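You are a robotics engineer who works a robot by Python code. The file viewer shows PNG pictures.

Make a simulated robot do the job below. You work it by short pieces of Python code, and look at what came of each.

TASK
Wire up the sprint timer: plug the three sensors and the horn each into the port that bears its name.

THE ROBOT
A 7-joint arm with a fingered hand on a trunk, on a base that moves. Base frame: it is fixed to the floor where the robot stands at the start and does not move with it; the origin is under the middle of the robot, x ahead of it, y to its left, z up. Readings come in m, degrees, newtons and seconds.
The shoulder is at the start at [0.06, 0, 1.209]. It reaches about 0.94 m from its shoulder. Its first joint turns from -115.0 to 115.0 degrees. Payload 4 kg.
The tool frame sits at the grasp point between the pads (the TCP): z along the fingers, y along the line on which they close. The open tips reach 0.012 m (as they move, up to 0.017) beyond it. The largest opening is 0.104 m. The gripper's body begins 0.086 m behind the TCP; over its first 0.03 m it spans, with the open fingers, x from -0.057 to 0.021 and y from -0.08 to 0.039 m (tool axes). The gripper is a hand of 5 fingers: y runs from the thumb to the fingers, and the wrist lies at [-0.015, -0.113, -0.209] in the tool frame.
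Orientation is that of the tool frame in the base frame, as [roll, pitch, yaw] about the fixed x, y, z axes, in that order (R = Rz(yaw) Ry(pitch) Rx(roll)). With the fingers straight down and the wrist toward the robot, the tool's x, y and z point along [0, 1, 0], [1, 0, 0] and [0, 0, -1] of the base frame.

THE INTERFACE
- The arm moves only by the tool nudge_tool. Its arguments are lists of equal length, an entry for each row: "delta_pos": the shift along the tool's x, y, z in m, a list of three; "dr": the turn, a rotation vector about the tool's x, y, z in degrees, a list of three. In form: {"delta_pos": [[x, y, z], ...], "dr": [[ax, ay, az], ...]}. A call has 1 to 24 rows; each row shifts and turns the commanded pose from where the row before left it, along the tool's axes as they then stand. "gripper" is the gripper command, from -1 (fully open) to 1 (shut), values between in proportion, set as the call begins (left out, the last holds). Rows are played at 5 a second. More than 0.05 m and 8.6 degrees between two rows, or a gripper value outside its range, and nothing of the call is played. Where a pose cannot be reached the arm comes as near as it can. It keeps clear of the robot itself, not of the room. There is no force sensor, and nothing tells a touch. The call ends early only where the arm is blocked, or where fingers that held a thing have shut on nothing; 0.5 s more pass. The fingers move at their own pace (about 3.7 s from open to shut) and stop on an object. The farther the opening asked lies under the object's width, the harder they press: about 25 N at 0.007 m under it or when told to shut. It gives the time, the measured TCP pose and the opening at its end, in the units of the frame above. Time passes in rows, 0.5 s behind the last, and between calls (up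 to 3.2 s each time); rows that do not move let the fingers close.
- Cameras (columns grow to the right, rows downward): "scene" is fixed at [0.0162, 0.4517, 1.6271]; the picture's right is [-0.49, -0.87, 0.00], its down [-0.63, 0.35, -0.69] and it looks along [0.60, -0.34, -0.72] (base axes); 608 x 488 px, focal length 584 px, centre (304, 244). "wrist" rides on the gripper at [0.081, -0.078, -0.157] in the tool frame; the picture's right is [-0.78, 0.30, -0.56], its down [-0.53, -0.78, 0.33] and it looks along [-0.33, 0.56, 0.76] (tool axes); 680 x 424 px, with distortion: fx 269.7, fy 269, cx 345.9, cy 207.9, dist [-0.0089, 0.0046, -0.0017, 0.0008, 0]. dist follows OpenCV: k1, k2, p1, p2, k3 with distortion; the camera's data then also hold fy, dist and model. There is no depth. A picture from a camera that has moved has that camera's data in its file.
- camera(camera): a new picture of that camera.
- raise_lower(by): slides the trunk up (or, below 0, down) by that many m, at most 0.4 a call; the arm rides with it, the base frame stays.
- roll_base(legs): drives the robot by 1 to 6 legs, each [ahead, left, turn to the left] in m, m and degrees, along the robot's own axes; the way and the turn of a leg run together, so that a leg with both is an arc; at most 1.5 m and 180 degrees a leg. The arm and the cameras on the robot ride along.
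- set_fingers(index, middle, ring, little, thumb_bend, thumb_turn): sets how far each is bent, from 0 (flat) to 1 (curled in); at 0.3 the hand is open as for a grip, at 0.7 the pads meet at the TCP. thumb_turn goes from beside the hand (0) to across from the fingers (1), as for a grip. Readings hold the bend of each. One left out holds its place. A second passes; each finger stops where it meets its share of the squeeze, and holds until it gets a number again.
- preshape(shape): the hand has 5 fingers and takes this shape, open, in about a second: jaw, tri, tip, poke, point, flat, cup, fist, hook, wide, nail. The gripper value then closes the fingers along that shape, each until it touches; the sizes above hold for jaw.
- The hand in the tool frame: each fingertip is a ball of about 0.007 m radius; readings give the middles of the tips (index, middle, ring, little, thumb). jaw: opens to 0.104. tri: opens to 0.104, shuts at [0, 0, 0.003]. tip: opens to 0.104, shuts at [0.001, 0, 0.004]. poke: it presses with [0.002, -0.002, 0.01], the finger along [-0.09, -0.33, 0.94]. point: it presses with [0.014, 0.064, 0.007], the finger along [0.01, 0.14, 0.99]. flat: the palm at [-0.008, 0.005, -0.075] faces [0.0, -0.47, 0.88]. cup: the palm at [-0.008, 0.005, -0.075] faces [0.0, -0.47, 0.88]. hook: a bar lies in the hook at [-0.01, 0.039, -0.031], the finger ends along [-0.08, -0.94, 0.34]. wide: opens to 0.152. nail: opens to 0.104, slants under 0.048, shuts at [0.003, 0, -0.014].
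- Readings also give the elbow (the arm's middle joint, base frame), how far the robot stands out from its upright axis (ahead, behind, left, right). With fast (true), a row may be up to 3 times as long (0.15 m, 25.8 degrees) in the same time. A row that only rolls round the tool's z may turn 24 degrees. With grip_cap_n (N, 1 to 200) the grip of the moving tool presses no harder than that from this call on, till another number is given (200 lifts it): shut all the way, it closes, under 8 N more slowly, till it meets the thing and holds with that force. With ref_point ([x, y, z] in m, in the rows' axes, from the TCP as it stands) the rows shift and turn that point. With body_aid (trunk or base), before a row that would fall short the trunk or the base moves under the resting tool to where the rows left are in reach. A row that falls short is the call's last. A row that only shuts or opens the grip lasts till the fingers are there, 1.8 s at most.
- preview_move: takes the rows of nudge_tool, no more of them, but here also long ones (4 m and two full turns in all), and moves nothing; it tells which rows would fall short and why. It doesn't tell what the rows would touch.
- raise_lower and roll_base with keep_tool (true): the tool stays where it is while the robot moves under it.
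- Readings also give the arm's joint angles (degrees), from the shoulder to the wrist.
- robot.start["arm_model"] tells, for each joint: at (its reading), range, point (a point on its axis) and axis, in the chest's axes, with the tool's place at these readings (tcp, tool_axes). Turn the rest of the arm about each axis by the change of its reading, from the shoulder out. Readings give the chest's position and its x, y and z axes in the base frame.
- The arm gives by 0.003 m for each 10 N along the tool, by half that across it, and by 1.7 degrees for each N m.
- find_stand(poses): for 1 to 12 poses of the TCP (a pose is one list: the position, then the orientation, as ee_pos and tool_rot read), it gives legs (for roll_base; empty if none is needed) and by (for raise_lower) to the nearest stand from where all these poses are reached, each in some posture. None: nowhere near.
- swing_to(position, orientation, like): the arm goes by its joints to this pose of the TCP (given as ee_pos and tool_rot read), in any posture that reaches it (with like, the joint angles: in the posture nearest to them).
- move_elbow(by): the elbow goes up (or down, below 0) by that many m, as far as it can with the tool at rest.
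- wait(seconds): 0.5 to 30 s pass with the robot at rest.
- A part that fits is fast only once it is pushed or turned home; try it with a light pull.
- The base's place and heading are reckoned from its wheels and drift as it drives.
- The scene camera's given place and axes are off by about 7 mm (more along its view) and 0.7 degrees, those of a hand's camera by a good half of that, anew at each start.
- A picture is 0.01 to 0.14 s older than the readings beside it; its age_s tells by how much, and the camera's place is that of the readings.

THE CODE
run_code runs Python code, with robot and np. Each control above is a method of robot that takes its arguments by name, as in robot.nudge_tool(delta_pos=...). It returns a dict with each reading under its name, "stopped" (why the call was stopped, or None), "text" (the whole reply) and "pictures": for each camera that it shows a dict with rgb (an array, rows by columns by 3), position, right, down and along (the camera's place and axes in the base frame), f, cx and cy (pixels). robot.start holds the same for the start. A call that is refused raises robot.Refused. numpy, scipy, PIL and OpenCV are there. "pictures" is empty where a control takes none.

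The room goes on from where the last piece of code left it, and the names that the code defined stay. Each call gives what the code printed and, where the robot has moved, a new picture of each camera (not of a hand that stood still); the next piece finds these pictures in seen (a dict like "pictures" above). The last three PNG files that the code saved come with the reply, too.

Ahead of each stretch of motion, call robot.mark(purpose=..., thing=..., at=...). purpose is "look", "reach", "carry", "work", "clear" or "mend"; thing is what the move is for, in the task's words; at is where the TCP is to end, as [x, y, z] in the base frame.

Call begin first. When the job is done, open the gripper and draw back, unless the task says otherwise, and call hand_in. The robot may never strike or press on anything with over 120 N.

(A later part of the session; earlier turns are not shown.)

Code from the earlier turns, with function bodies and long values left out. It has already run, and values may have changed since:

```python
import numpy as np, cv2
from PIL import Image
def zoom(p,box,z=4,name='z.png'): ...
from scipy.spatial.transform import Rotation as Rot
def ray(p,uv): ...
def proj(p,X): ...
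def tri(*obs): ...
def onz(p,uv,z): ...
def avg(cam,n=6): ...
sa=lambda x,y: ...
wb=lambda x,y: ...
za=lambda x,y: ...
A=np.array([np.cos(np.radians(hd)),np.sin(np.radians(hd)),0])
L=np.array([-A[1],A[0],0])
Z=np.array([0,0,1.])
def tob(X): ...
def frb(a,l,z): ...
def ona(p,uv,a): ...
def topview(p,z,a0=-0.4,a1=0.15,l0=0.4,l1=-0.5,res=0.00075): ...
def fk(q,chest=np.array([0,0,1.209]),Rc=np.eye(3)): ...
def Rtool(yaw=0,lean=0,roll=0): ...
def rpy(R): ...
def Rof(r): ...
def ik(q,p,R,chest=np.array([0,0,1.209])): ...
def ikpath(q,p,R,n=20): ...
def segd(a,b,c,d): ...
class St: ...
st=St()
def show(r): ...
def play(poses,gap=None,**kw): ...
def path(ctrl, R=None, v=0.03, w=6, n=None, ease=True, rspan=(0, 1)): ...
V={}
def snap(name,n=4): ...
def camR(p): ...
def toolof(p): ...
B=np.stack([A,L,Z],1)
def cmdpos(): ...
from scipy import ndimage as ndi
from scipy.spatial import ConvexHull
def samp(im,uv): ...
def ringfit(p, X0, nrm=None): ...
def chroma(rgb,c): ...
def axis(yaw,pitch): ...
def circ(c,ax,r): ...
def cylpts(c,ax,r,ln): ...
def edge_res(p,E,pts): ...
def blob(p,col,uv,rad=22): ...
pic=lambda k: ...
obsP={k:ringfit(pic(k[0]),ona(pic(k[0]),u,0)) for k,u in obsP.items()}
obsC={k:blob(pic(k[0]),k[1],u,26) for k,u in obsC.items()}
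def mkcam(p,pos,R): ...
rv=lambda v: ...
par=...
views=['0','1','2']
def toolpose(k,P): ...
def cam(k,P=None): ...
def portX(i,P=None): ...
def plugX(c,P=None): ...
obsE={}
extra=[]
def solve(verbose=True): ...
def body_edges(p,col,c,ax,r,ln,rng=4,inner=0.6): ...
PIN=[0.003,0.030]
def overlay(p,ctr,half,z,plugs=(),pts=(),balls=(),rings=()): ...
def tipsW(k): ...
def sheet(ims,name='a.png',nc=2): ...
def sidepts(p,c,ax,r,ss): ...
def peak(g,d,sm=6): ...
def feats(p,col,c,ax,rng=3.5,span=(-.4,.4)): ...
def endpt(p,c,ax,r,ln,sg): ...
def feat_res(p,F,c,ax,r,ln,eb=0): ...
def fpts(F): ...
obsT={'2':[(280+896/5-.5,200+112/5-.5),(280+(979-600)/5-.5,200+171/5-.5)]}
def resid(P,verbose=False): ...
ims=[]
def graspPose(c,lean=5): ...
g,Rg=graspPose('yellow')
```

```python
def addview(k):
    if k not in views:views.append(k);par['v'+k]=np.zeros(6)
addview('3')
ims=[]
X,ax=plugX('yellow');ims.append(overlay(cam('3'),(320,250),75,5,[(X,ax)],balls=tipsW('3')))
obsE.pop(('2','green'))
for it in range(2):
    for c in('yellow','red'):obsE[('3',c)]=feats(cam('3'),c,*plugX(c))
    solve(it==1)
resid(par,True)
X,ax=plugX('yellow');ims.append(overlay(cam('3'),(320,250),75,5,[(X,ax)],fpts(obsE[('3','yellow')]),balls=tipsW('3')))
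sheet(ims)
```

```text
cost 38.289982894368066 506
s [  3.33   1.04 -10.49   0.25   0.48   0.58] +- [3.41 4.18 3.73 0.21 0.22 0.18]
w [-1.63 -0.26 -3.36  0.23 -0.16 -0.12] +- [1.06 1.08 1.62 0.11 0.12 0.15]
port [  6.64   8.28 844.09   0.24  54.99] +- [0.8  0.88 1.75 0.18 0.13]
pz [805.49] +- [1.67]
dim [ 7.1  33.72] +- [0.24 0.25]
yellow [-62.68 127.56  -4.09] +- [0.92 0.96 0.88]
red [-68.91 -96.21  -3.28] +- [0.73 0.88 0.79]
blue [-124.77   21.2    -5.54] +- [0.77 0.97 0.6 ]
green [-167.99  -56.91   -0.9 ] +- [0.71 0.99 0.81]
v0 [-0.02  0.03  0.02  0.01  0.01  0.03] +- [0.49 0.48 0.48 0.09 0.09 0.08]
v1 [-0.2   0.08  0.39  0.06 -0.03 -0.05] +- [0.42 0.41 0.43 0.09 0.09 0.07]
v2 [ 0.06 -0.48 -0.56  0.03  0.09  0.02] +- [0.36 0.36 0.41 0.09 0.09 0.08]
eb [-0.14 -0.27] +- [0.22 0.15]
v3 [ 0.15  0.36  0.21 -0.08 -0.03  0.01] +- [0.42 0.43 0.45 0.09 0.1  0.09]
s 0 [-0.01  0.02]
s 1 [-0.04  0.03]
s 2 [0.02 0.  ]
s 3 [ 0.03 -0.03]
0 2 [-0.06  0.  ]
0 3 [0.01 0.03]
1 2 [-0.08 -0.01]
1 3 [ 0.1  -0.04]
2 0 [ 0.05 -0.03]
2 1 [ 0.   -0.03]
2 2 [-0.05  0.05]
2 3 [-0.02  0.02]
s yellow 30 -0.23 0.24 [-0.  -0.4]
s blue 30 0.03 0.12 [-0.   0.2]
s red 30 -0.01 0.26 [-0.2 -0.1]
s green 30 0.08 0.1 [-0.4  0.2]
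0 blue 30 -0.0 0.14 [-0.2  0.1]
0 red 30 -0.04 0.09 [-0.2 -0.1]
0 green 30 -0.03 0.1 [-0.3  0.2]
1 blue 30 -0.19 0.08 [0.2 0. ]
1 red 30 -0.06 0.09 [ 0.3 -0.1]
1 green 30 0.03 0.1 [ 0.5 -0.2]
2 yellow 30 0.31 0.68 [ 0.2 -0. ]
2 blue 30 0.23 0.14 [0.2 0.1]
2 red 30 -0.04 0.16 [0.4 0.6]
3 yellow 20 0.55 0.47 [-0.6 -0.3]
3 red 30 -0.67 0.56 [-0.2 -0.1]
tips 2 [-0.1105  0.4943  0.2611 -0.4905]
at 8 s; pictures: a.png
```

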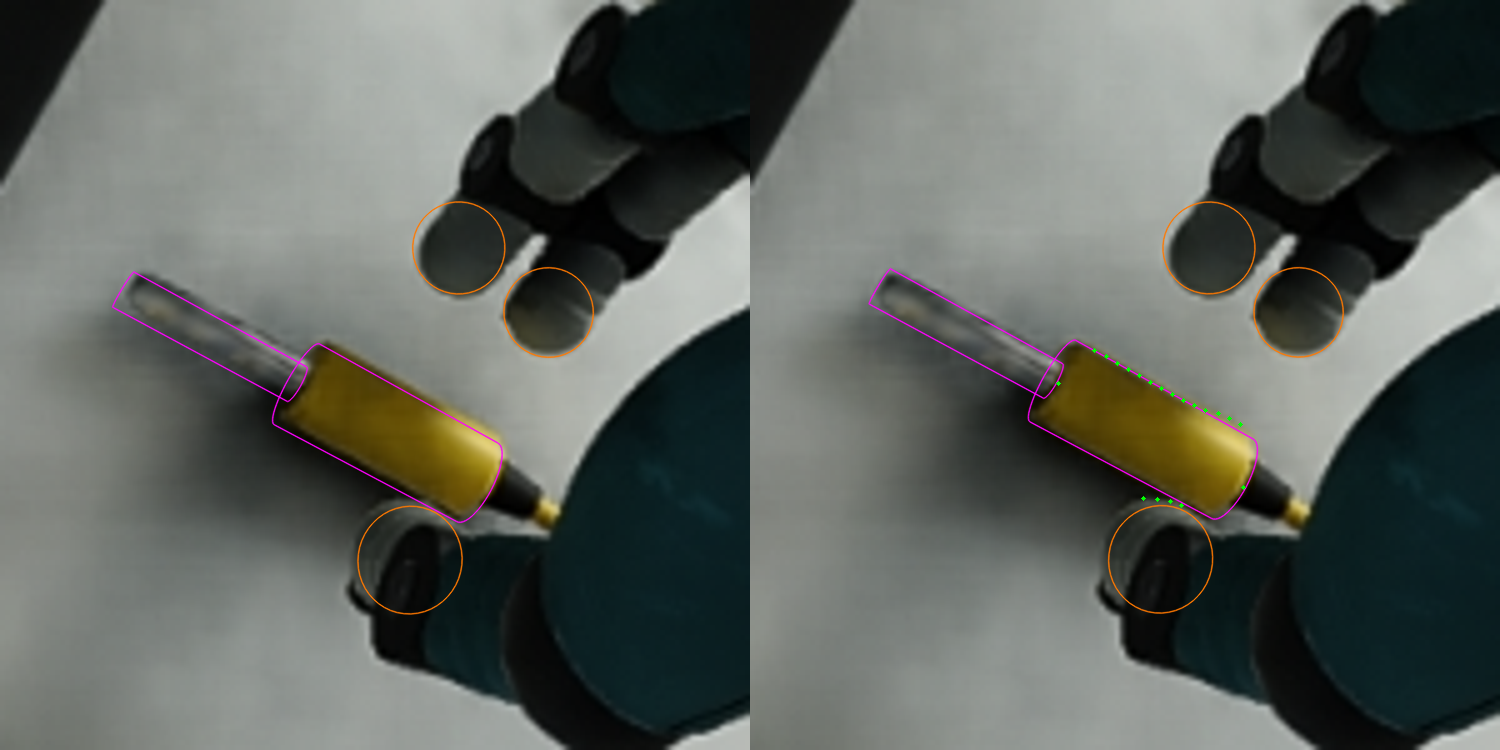

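```python
obsE.pop(('3','red'));obsE[('3','yellow')]['side']=[x if len(x)>6 else x[:0] for x in obsE[('3','yellow')]['side']];solve(False)
g,Rg=graspPose('yellow');print(tob(g))
g=g-A*0.001-L*0.0005;g[2]=0.811
r=play(path([g],Rg,n=4),gap=0.026)
snap('4');addview('4')
X,ax=plugX('yellow');sheet([overlay(cam('4'),(320,250),75,6,[(X,ax)],balls=tipsW('4'))],nc=1)
```

```text
[-0.066   0.1275  0.8103]
t 9.8 stop None bench [-0.0672  0.1276  0.812 ] err mm [-0.2  0.6  1. ] rot err [-0.08  0.31  0.06] gap 0.0267
 q [-57.8, 99.3, -64.8, 35.6, 35.2, 72.7, 111.9] elbow [-0.4176  0.2215  1.1531] chest [0.0012, 0.0019, 1.2087] bend [0.61, 0.61, 0.95, 0.96, 0.6, 1.0]
 tips [[0.0081, 0.0197, 0.0042], [-0.0094, 0.0192, 0.0035], [-0.0251, -0.0065, -0.0567], [-0.0364, -0.0078, -0.0626], [0.0004, -0.0213, 0.0024]]
at 10 s; pictures: scene, wrist, a.png
```

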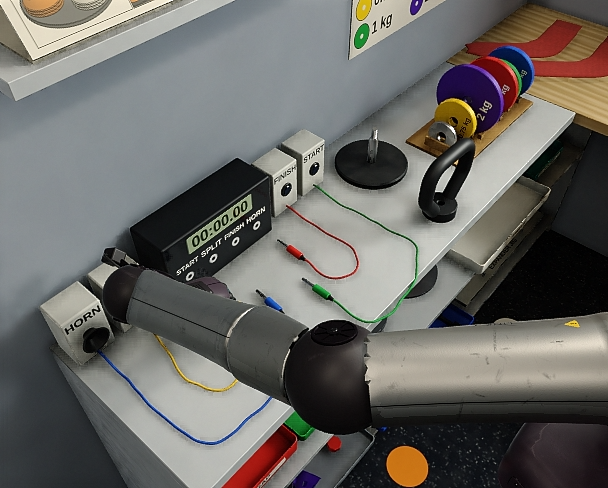

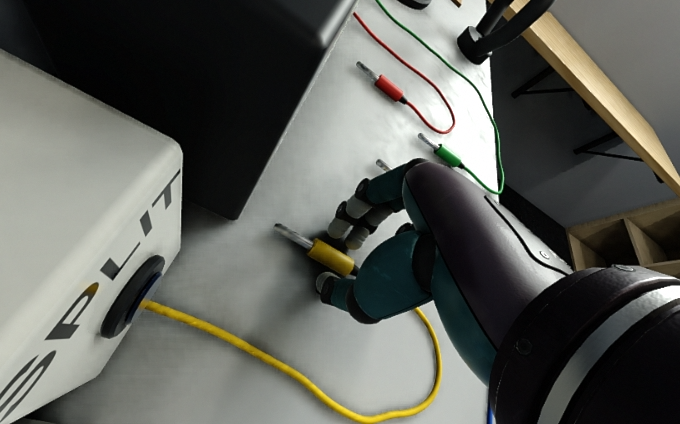

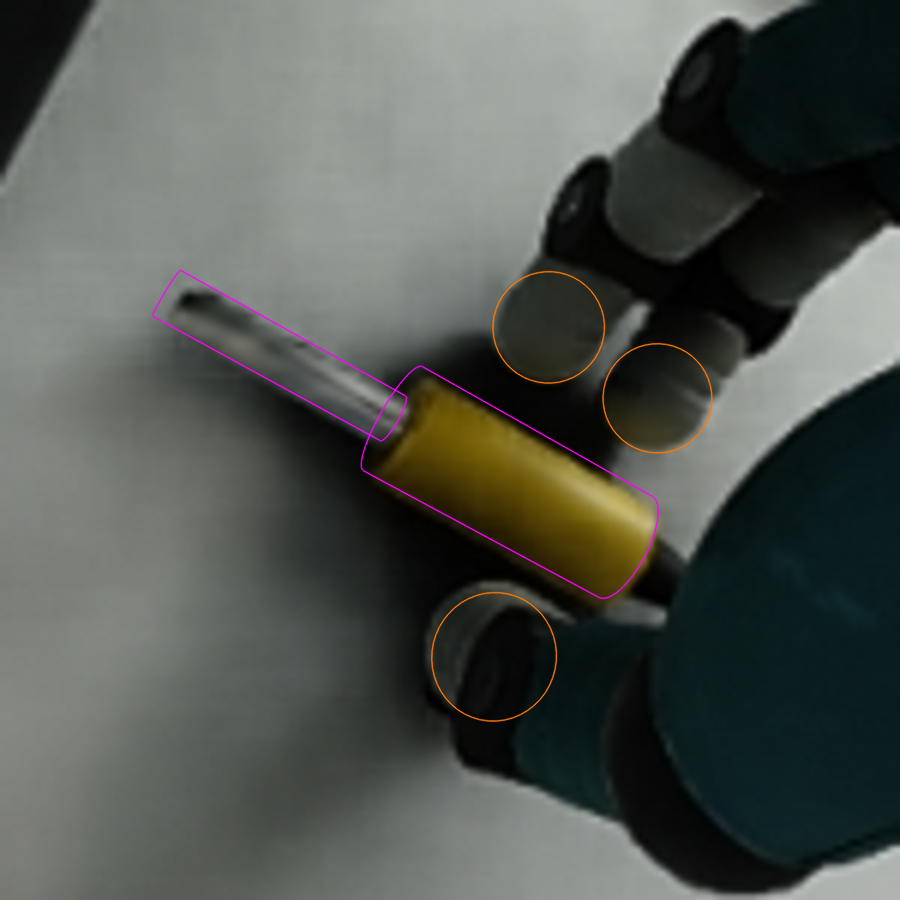

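```python
r=play([(st.p-Z*0.002,st.R)])
r=play([(st.p,st.R)],gap=0)
snap('5');addview('5')
X,ax=plugX('yellow');sheet([overlay(cam('5'),(320,250),75,6,[(X,ax)],balls=tipsW('5'))],nc=1)
```

```text
t 10.6 stop None bench [-0.0675  0.1281  0.8124] err mm [-0.4  1.1  3.4] rot err [-0.18  0.31  0.05] gap 0.027
 q [-57.8, 99.3, -64.9, 35.3, 35.0, 73.0, 112.1] elbow [-0.4176  0.2215  1.1531] chest [0.0013, 0.0021, 1.2077] bend [0.61, 0.61, 0.95, 0.96, 0.6, 1.0]
 tips [[0.0081, 0.0197, 0.0042], [-0.0081, 0.0186, 0.0039], [-0.0251, -0.0065, -0.0567], [-0.0364, -0.0078, -0.0626], [0.0004, -0.0213, 0.0024]]
t 12.5 stop None bench [-0.0663  0.1285  0.8114] err mm [0.8 1.5 2.4] rot err [-0.1   0.01  0.06] gap 0.0093
 q [-57.9, 99.4, -64.8, 35.4, 35.1, 72.7, 112.2] elbow [-0.4176  0.2215  1.1531] chest [0.0014, 0.0022, 1.2076] bend [0.68, 0.68, 0.99, 1.0, 0.66, 1.0]
 tips [[0.0096, 0.0109, 0.0034], [-0.0075, 0.0107, 0.0041], [-0.0245, -0.0064, -0.0623], [-0.0352, -0.0072, -0.0681], [-0.0002, -0.0109, 0.0026]]
at 12 s; pictures: scene, wrist, a.png
```

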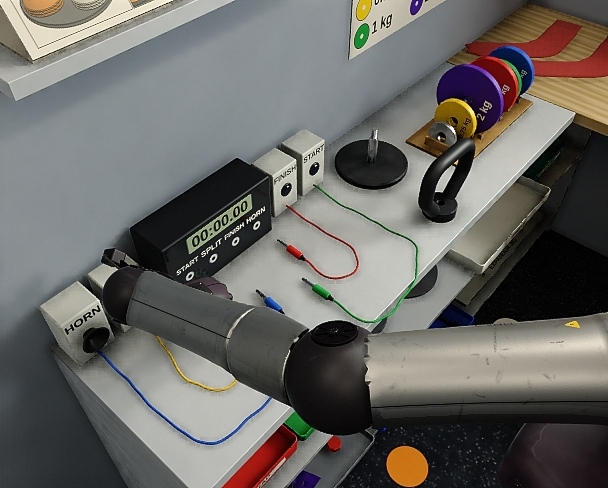

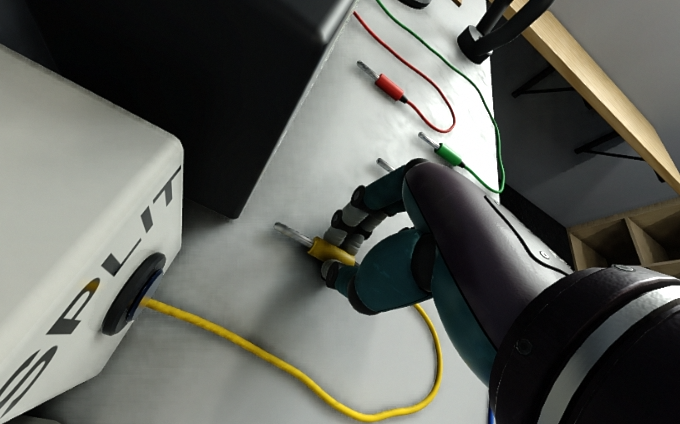

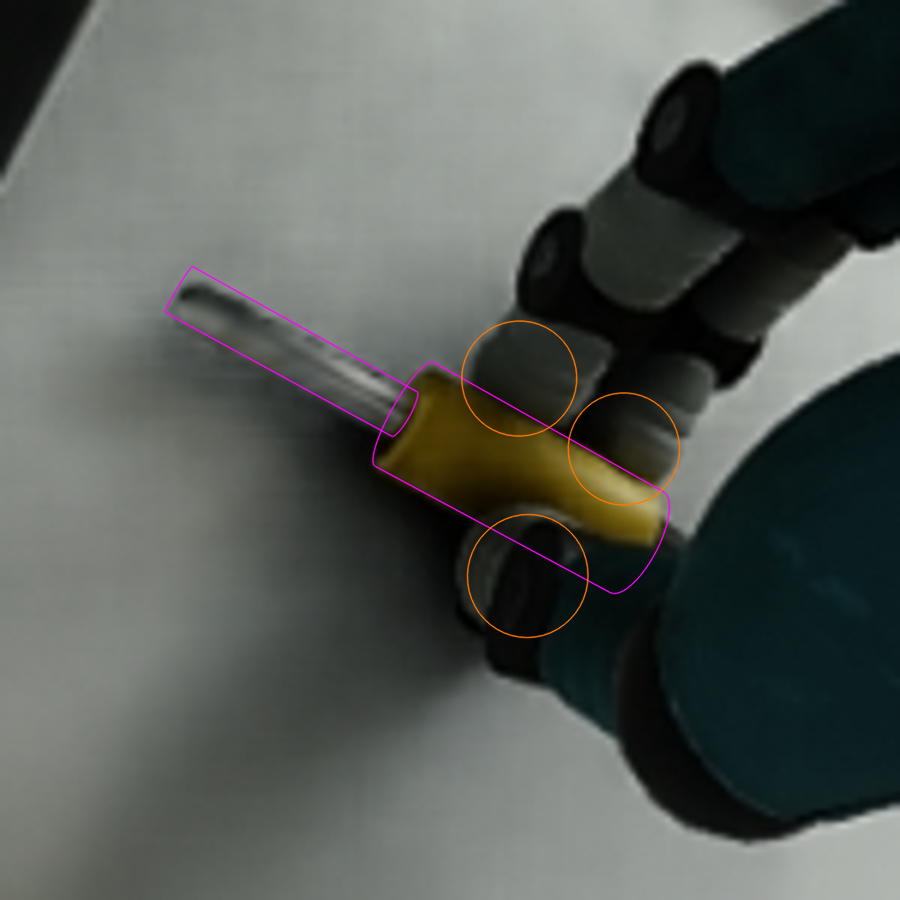

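```python
extra.append(lambda P,C:(P['pz']-807)/.6)
views.remove('4');views.remove('5');par.pop('v4');par.pop('v5');solve()
PIN=[0.0032,0.029];TIP=0.017+PIN[1]
t,R=toolpose('5',par);X,ax=plugX('yellow')
hold=dict(c=R.T@(X-t),ax=R.T@ax);print(hold)
def insPose(i,d,roll,hold):
    # tool pose that puts the pin's tip d in front of port i
    n=axis(par['port'][3],0);R=Rtool(0,5,roll);a=R@hold['ax'];R=Rot.from_rotvec(np.cross(a,n)).as_matrix()@R
    return portX(i)-n*d-R@(hold['c']+hold['ax']*TIP),R
p,R=insPose(1,0.035,22,hold);print(tob(p))
robot.mark(purpose='carry',thing='plug of the SPLIT sensor',at=list(p))
r=play(path([st.p+Z*0.05,p+Z*0.01+L*0.02-A*0.01,p],R,n=10,rspan=(0.15,1)))
snap('6',6);addview('6')
def held(k,P=None,h=None):
    h=h or hold;t,R=toolpose(k,P or par);return t+R@h['c'],R@h['ax']
def scam(k):
    q=cam('s');q['rgb']=V[k]['s']['rgb'];return q
def look(k,i,name='a.png'):
    X,ax=held(k)
    sheet([overlay(cam(k),(295,235),75,5,[(X,ax)],rings=[portX(i)]),overlay(scam(k),proj(cam('s'),X+ax*.03),37,10,[(X,ax)],rings=[portX(j) for j in range(4)])[np.r_[0:740,[739]*10]]],name)
look('6',1)
```

```text
cost 23.119874634278293 473
s [  3.61   1.63 -10.16   0.28   0.43   0.5 ] +- [3.42 4.07 3.53 0.21 0.22 0.18]
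w [-1.57 -0.15 -4.14  0.3  -0.05 -0.04] +- [0.91 0.86 0.91 0.12 0.13 0.15]
port [  6.88   8.47 845.41   0.15  54.94] +- [0.68 0.67 0.67 0.18 0.14]
pz [806.83] +- [0.57]
dim [ 6.97 33.7 ] +- [0.24 0.26]
yellow [-62.18 127.84  -3.5 ] +- [0.7  0.72 0.89]
red [-68.73 -95.75  -3.39] +- [0.67 0.61 0.82]
blue [-124.37   21.66   -5.63] +- [0.62 0.66 0.6 ]
green [-167.71  -56.32   -0.99] +- [0.61 0.64 0.8 ]
v0 [ 0.08  0.12  0.03  0.02 -0.03  0.03] +- [0.48 0.48 0.48 0.09 0.09 0.08]
v1 [-0.3   0.09  0.46  0.06 -0.03 -0.05] +- [0.41 0.41 0.43 0.09 0.09 0.07]
v2 [ 0.07 -0.43 -0.25 -0.    0.06  0.03] +- [0.36 0.37 0.44 0.09 0.09 0.08]
eb [-0.02 -0.21] +- [0.22 0.15]
v3 [ 0.13  0.21 -0.07  0.   -0.   -0.  ] +- [0.42 0.43 0.48 0.1  0.1  0.1 ]
{'c': array([0.0037, 0.0004, 0.0049]), 'ax': array([0.9962, 0.0015, 0.0872])}
[-0.0783  0.0344  0.8498]
t 15.0 stop None bench [-0.0777  0.0344  0.852 ] err mm [0.6 0.1 2.2] rot err [-0.18 -0.13  0.02] gap 0.008
 q [-51.0, 82.2, -53.1, 64.9, 49.5, 51.8, 76.1] elbow [-0.3961  0.1871  1.2546] chest [0.0026, 0.0017, 1.2085] bend [0.68, 0.68, 1.0, 1.0, 0.66, 1.0]
 tips [[0.0096, 0.0109, 0.0034], [-0.0063, 0.0103, 0.0023], [-0.0253, -0.0044, -0.0653], [-0.0369, -0.0061, -0.0705], [0.0019, -0.012, 0.0022]]
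at 15 s; pictures: scene, wrist, a.png
```

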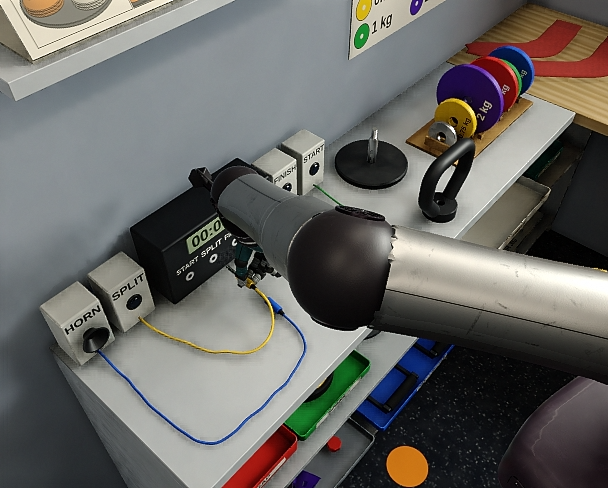

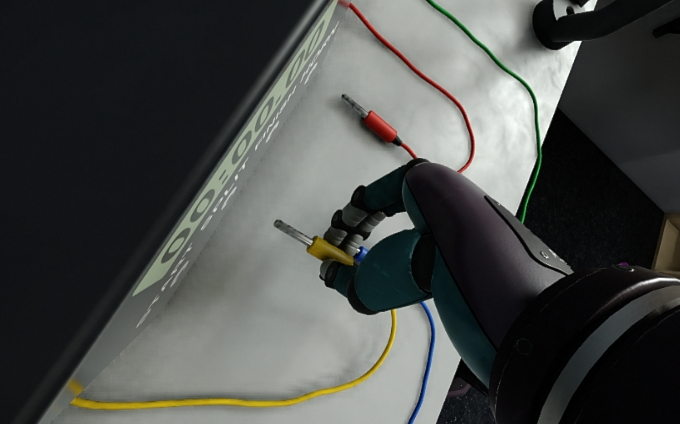

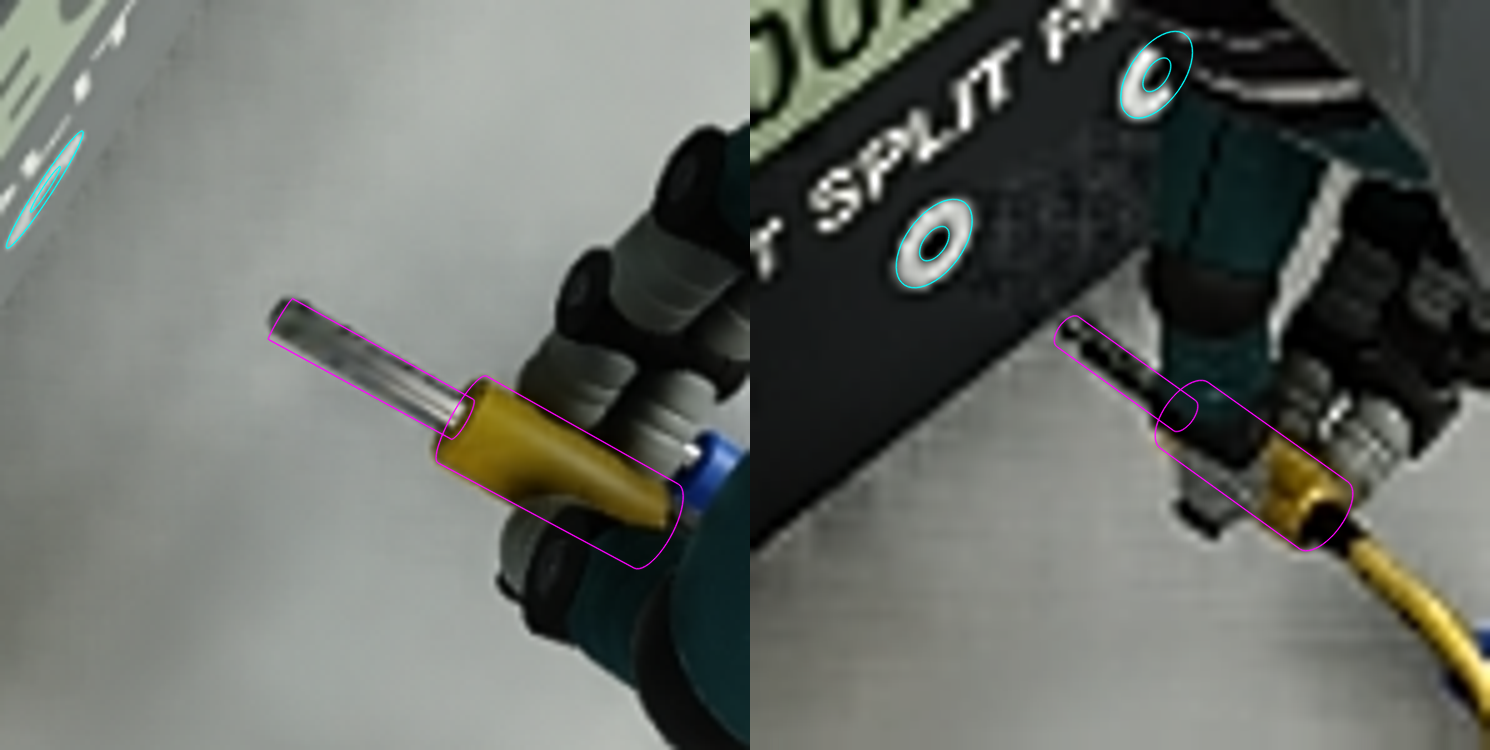

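```python
def rel(k,i):
    X,ax=held(k);n=axis(par['port'][3],0);Bn=np.stack([n,np.cross(Z,n),Z],1)
    e=(X+ax*TIP-portX(i))@Bn*1000;print(k,'tip-port mm (a,l,z)',e.round(2),'yaw,pitch',np.degrees(ax@Bn)[1:].round(2));return e
def look(k,i,name='a.png'):
    X,ax=held(k);cw=proj(cam(k),X+ax*.018);cs=proj(cam('s'),X+ax*.022);rg=[portX(j) for j in range(4)]
    sheet([overlay(cam(k),cw,50,7),overlay(scam(k),cs,25,14),overlay(cam(k),cw,50,7,[(X,ax)],rings=rg),overlay(scam(k),cs,25,14,[(X,ax)],rings=rg)],name)
    return rel(k,i)
PIN=[0.0032,0.030];TIP=0.017+PIN[1]
for i in range(4):
    u=ringfit(cam('6'),portX(i));print(i,u-proj(cam('6'),portX(i)))
obsE[('6','red')]=feats(cam('6'),'red',*plugX('red'));print(feat_res(cam('6'),obsE[('6','red')],*plugX('red'),*(par['dim']/1000)).round(1));obsE.pop(('6','red'))
look('6',1)
sheet([overlay(cam('6'),proj(cam('6'),portX(i)),20,10,rings=rg) for rg in([],[portX(j) for j in range(4)]) for i in range(3)],'b.png',3)
```

```text
0 [-0.0745 -0.6093]
1 [-0.0272 -0.2765]
2 [-0.2071  0.4304]
3 [-0.0945  0.6381]
[-0.3 -0.2 -0.2 -0.3 -0.2 -0.3 -0.3 -0.2 -0.3 -0.3 -0.3 -0.4 -0.3 -0.3
  0.1 -1.2  0.8]
6 tip-port mm (a,l,z) [-33.42   0.07   2.32] yaw,pitch [0.02 0.13]
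at 15 s; pictures: a.png, b.png
```

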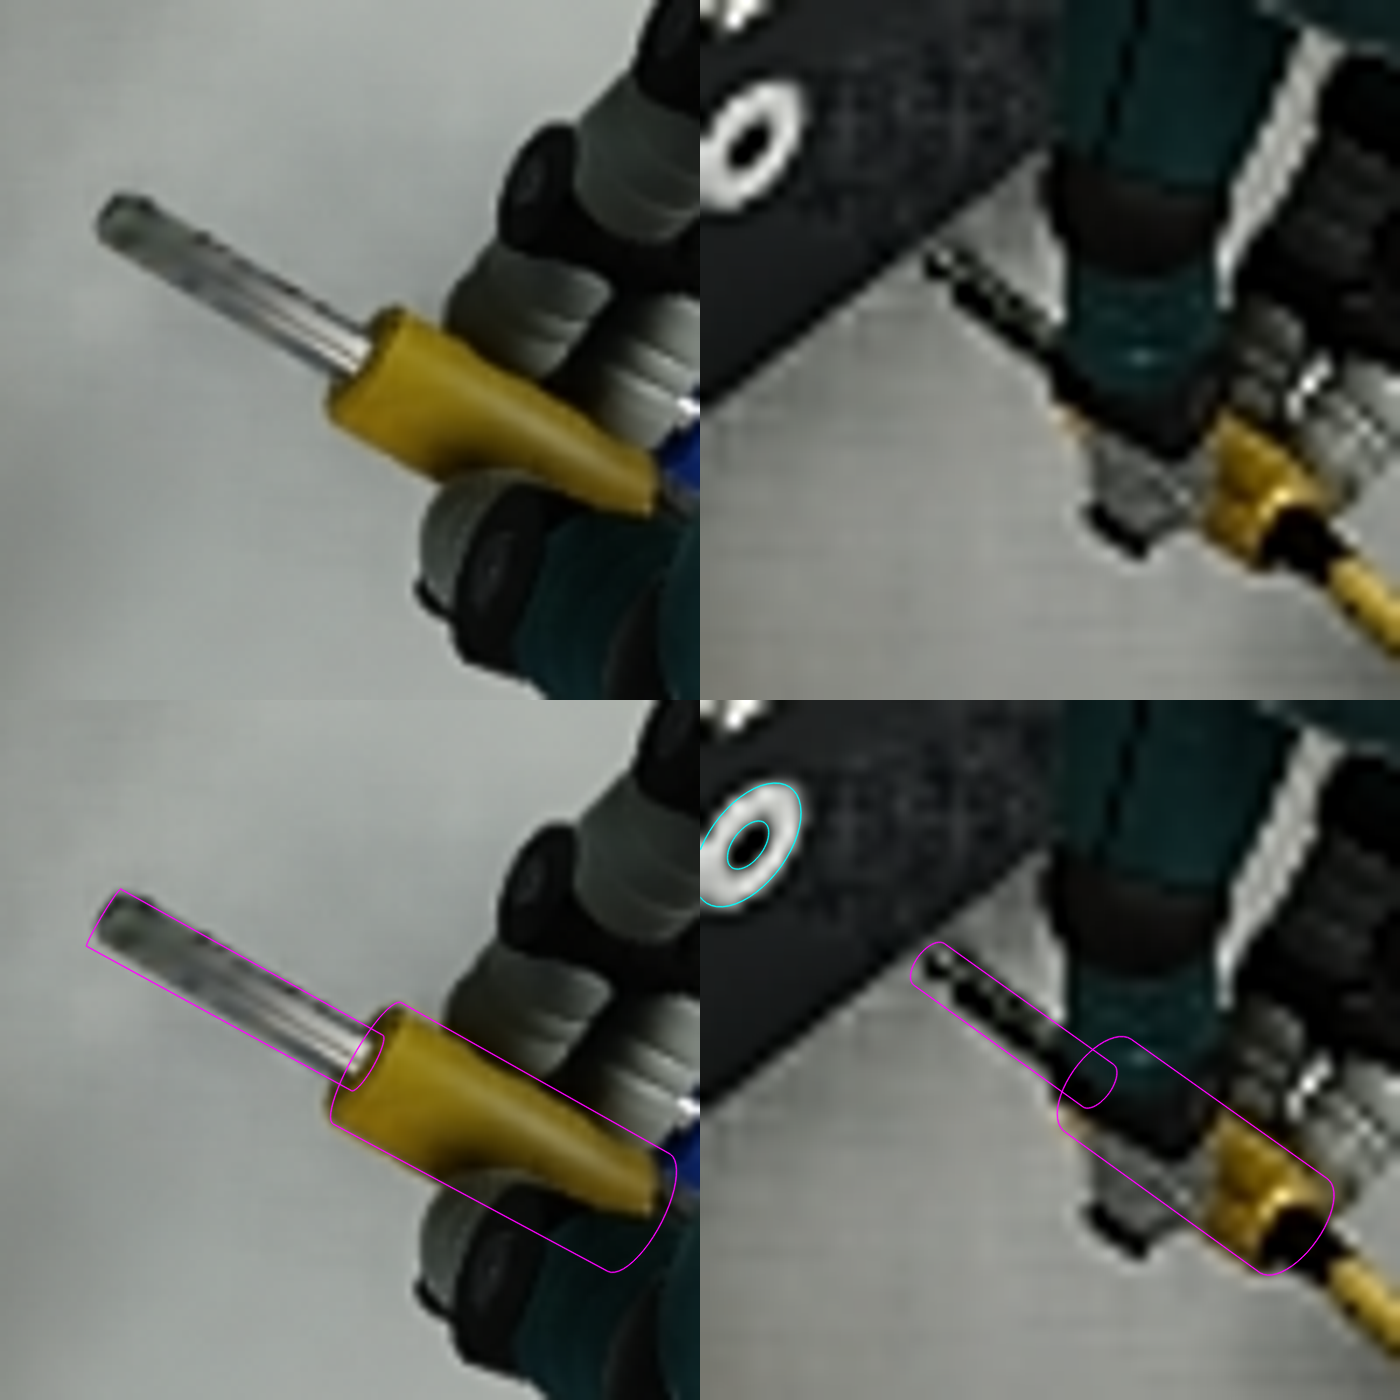

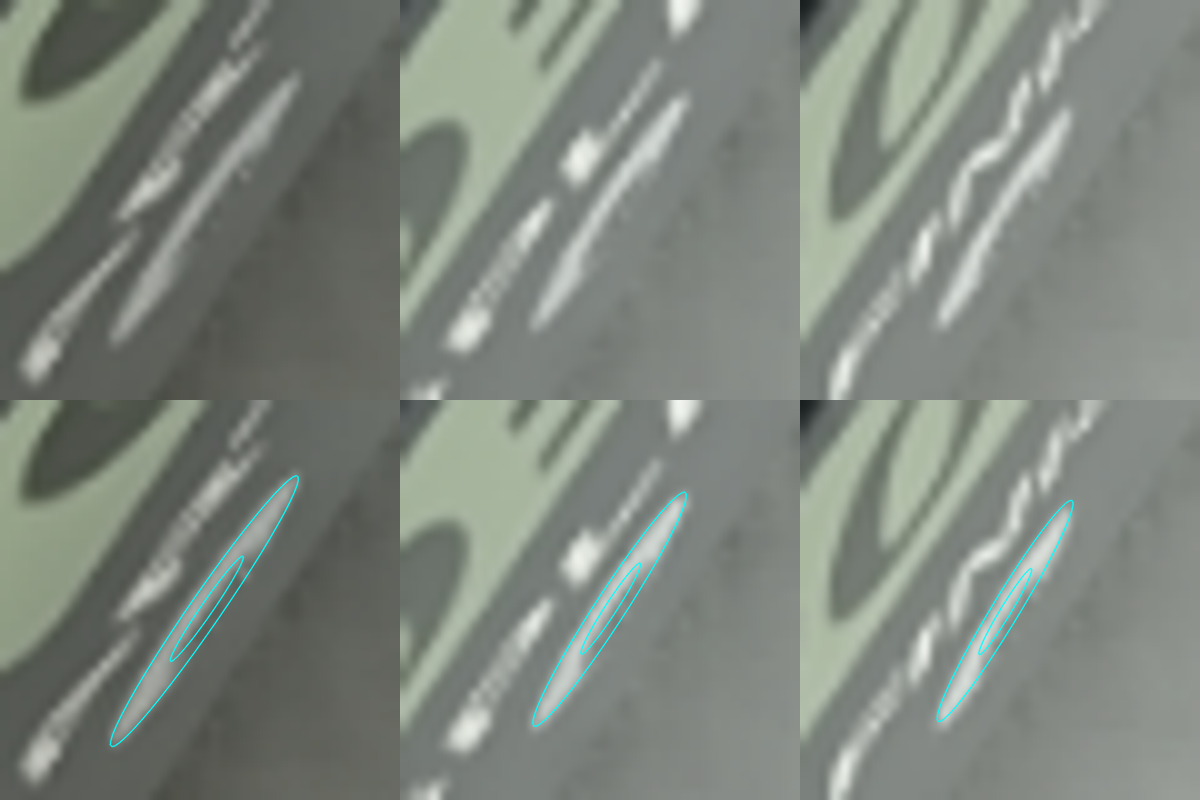

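```python
N=axis(par['port'][3],0);LN=np.cross(Z,N)
robot.mark(purpose='carry',thing='plug of the SPLIT sensor',at=list(st.p+N*0.028-Z*0.0023))
r=play(path([st.p+N*0.01-Z*0.0023,st.p+N*0.028-Z*0.0023],n=4))
snap('7',6);addview('7');look('7',1);
```

```text
t 16.2 stop None bench [-0.0487  0.0338  0.8471] err mm [ 1.6 -0.7 -0.4] rot err [-0.27  0.08  0.02] gap 0.008
 q [-47.3, 85.3, -53.9, 55.4, 48.0, 55.6, 79.8] elbow [-0.3827  0.1682  1.2359] chest [0.0028, 0.0017, 1.2085] bend [0.68, 0.68, 1.0, 1.0, 0.66, 1.0]
 tips [[0.0096, 0.0109, 0.0034], [-0.0063, 0.0103, 0.0023], [-0.0253, -0.0044, -0.0653], [-0.0369, -0.0061, -0.0705], [0.0019, -0.012, 0.0022]]
7 tip-port mm (a,l,z) [-4.42 -0.69 -2.77] yaw,pitch [ 0.02 -0.08]
at 16 s; pictures: scene, wrist, a.png
```

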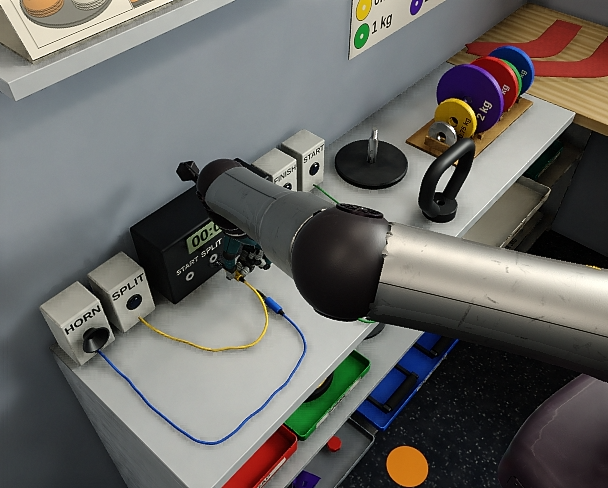

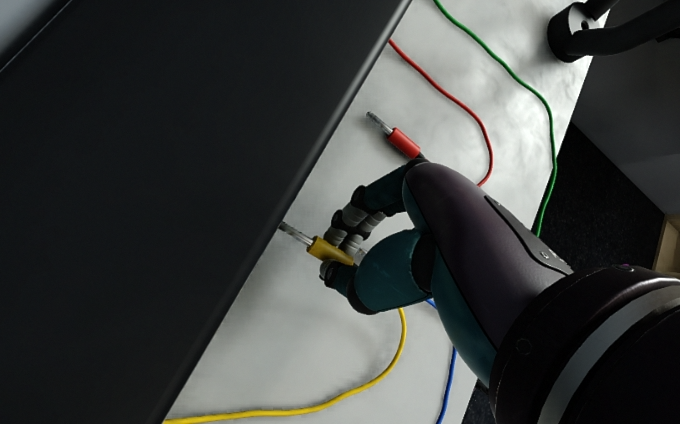

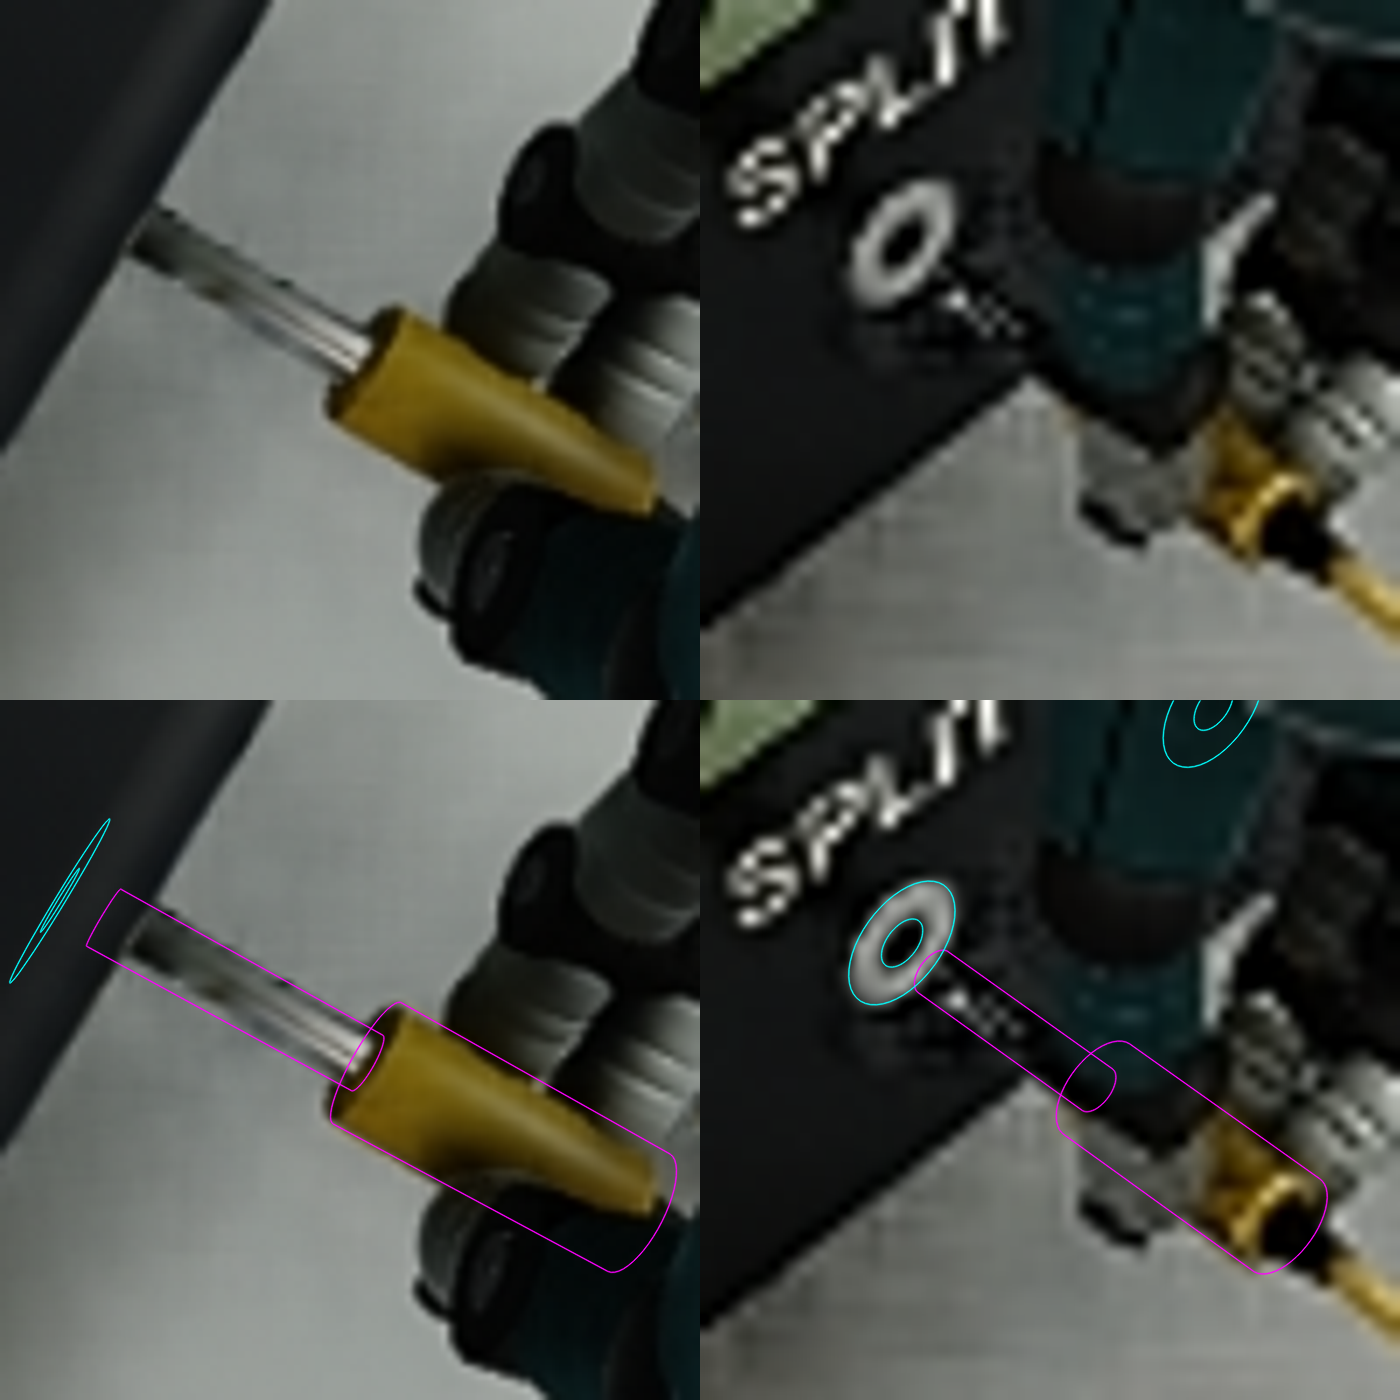

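```python
def cable_pts(p,col,z,amin,amax,lmin,lmax):
    # centre line of a lead on the bench, as bench points
    C=chroma(p['rgb'],col);out=[]
    for a in np.arange(amin,amax,0.004):
        ll=np.arange(lmin,lmax,.0003);X=frb(a,0,z)+ll[:,None]*L;uv=proj(p,X)
        pr=samp(C,uv)*((uv[:,0]>3)&(uv[:,1]>3)&(uv[:,0]<676)&(uv[:,1]<420));pr=pr-np.median(pr);j=pr.argmax()
        if pr[j]<20 or uv[j].min()<8:out.append(np.nan);continue
        w=np.clip(pr-.3*pr[j],0,None)*(np.abs(ll-ll[j])<.008);out.append(w@ll/w.sum())
    return np.array(out)*1000
for col,rg in(('red',(-.11,-.01,-.2,-.16)),('green',(-.19,-.04,-.29,-.24))):
    ref=cable_pts(cam('6'),col,.802,*rg)
    for k in['s','0','1','2','3','7']:
        d=cable_pts(cam(k),col,.802,*rg)-ref;print(col,k,np.nanmedian(d).round(2),np.nanstd(d).round(2))
for k in '567':
    rr=V[k]['r'];t,Rt,_=fk(rr['joint angles'],np.array(rr['chest position']),np.array(rr['chest axes']).T);print(k,(t-rr['ee_pos'])@B*1000)
print((cmdpos()-st.p)@B*1000)
```

```text
red s -0.55 0.43
red 0 0.19 1.25
red 1 -0.2 0.62
red 2 -1.38 0.23
red 3 1.28 1.23
red 7 1.57 0.16
green s -0.35 0.31
green 0 0.28 0.35
green 1 -0.02 0.25
green 2 -1.66 0.3
green 3 2.41 0.47
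green 7 2.08 0.33
5 [-1.1573 -0.2718 -0.6151]
6 [-0.9525 -0.6763  0.3744]
7 [-1.073  -0.6842  1.812 ]
[0.4198 0.4931 0.3826]
at 16 s; pictures: scene, wrist
```

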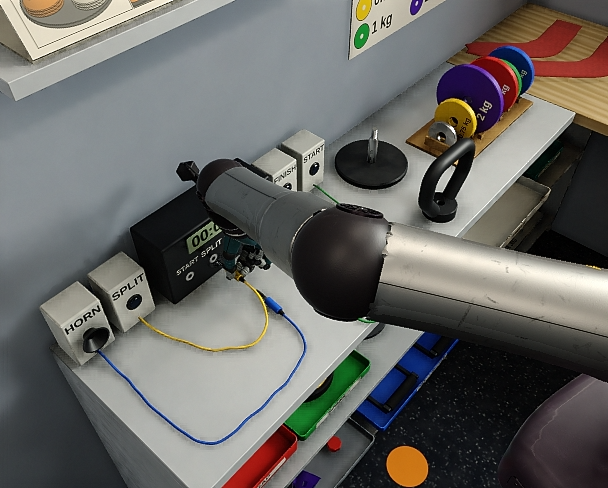

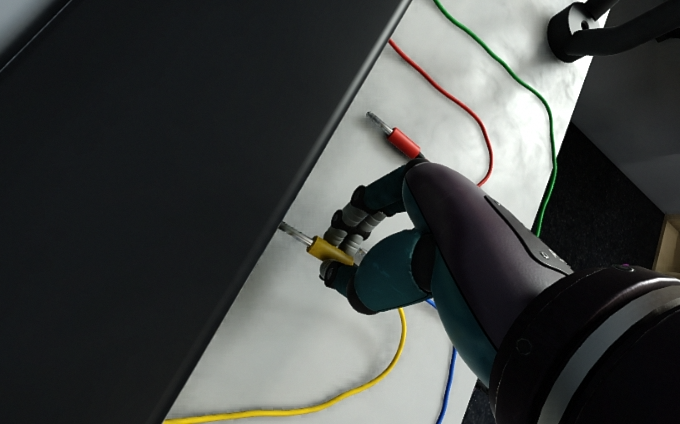

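```python
p1=st.p+Z*0.0014+LN*0.0004
robot.mark(purpose='work',thing='plug of the SPLIT sensor into the SPLIT port',at=list(p1+N*0.035))
r=play([(p1+N*d,st.R) for d in(0.001,0.003,0.006,0.009,0.012)])
snap('8',6);addview('8');look('8',1);
```

```text
t 17.6 stop None bench [-0.0426  0.0338  0.8487] err mm [-4.3 -1.1 -0.2] rot err [-0.26  0.48 -0.08] gap 0.0091
 q [-45.8, 86.3, -54.1, 51.7, 47.2, 57.7, 81.3] elbow [-0.3729  0.1619  1.228 ] chest [0.0001, 0.001, 1.2083] bend [0.67, 0.69, 1.0, 1.0, 0.66, 1.0]
 tips [[0.0085, 0.0111, 0.0039], [-0.0111, 0.0101, 0.0029], [-0.0253, -0.0044, -0.0653], [-0.0369, -0.0061, -0.0705], [0.0004, -0.0116, 0.002]]
8 tip-port mm (a,l,z) [ 1.62 -0.77 -1.52] yaw,pitch [-0.08 -0.48]
at 18 s; pictures: scene, wrist, a.png
```

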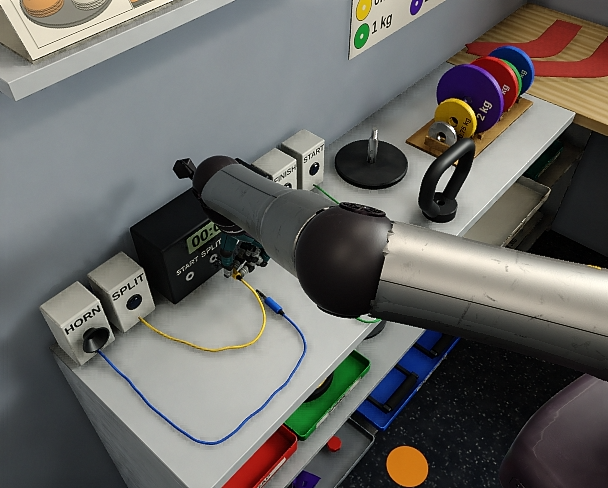

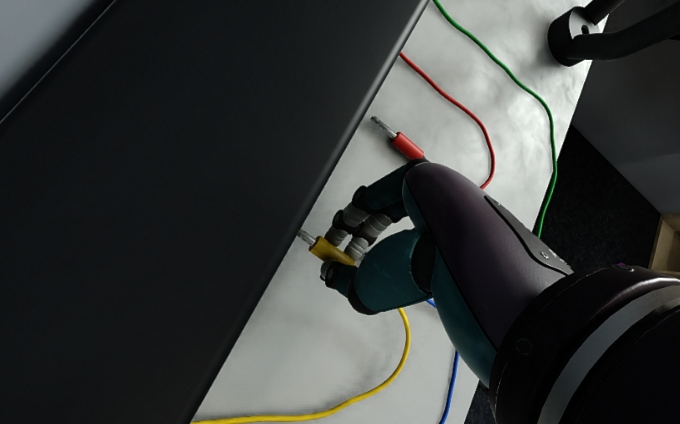

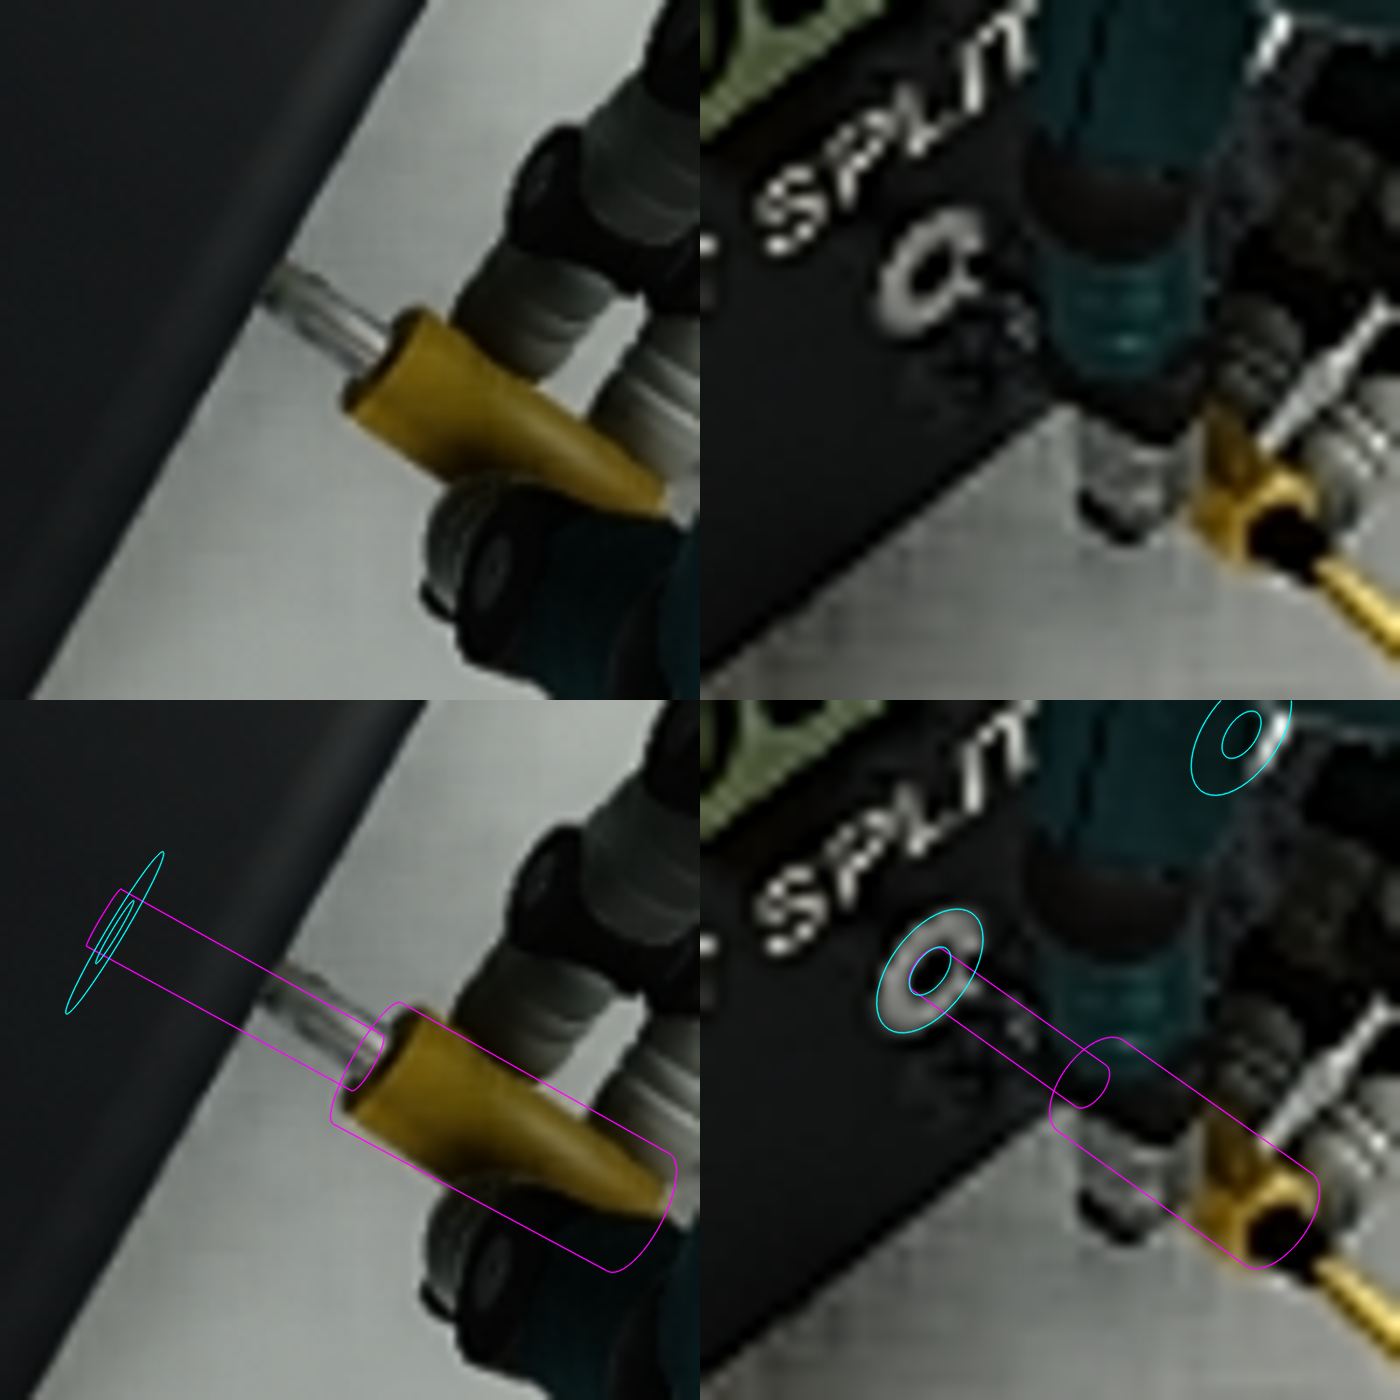

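```python
V['8']['s']=avg('scene',20)
def gam(p,g=.55):
    q=dict(p);q['rgb']=(255*(p['rgb']/255.)**g).astype(np.uint8);return q
cs=proj(cam('s'),portX(1)-N*.008)
sheet([overlay(gam(scam(k)),cs,12,20,rings=rg) for rg in([],[portX(1)]) for k in '678'],'a.png',3)
for col,rg in(('red',(-.11,-.01,-.2,-.16)),('green',(-.19,-.04,-.29,-.24))):
    ref=cable_pts(cam('6'),col,.802,*rg)
    for k in['7','8']:
        d=cable_pts(cam(k),col,.802,*rg)-ref;print(col,k,np.nanmedian(d).round(2),np.nanstd(d).round(2))
for k in '678':
    rr=V[k]['r'];t,Rt,_=fk(rr['joint angles'],np.array(rr['chest position']),np.array(rr['chest axes']).T);print(k,(t-rr['ee_pos'])@B*1000)
def strip(p,X,ax,s0=-.03,s1=.055,hw=.011,res=.00006):
    # picture unrolled along the plug's axis; ticks each 5 mm
    v=p['position']-X;v-=ax*(v@ax);u=np.cross(v,ax);u/=np.linalg.norm(u)
    ss=np.arange(s1,s0,-res);uu=np.arange(-hw,hw,res)
    uv=proj(p,(X+ss[None,:,None]*ax+uu[:,None,None]*u).reshape(-1,3)).reshape(len(uu),len(ss),2).astype(np.float32)
    im=cv2.remap(p['rgb'],uv[...,0],uv[...,1],cv2.INTER_CUBIC)
    for w in(-.007,-.0032,0,.0032,.007):
        for s_ in np.arange(-.028,s1,.005):cv2.circle(im,(int((s1-s_)/res),int((w+hw)/res)),2 if min(abs(s_-.047),abs(s_-.017))<1e-6 else 1,(255,0,255),-1)
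    return im
sheet([strip(gam(cam(k),.8),*held(k)) for k in '678'],'b.png',1)
sheet([strip(gam(scam(k),.6),*held(k)) for k in '678'],'c.png',1)
```

```text
red 7 1.57 0.16
red 8 1.59 0.14
green 7 2.08 0.33
green 8 2.04 0.22
6 [-0.9525 -0.6763  0.3744]
7 [-1.073  -0.6842  1.812 ]
8 [-1.5037 -0.3613  0.7015]
at 18 s; pictures: a.png, b.png, c.png
```

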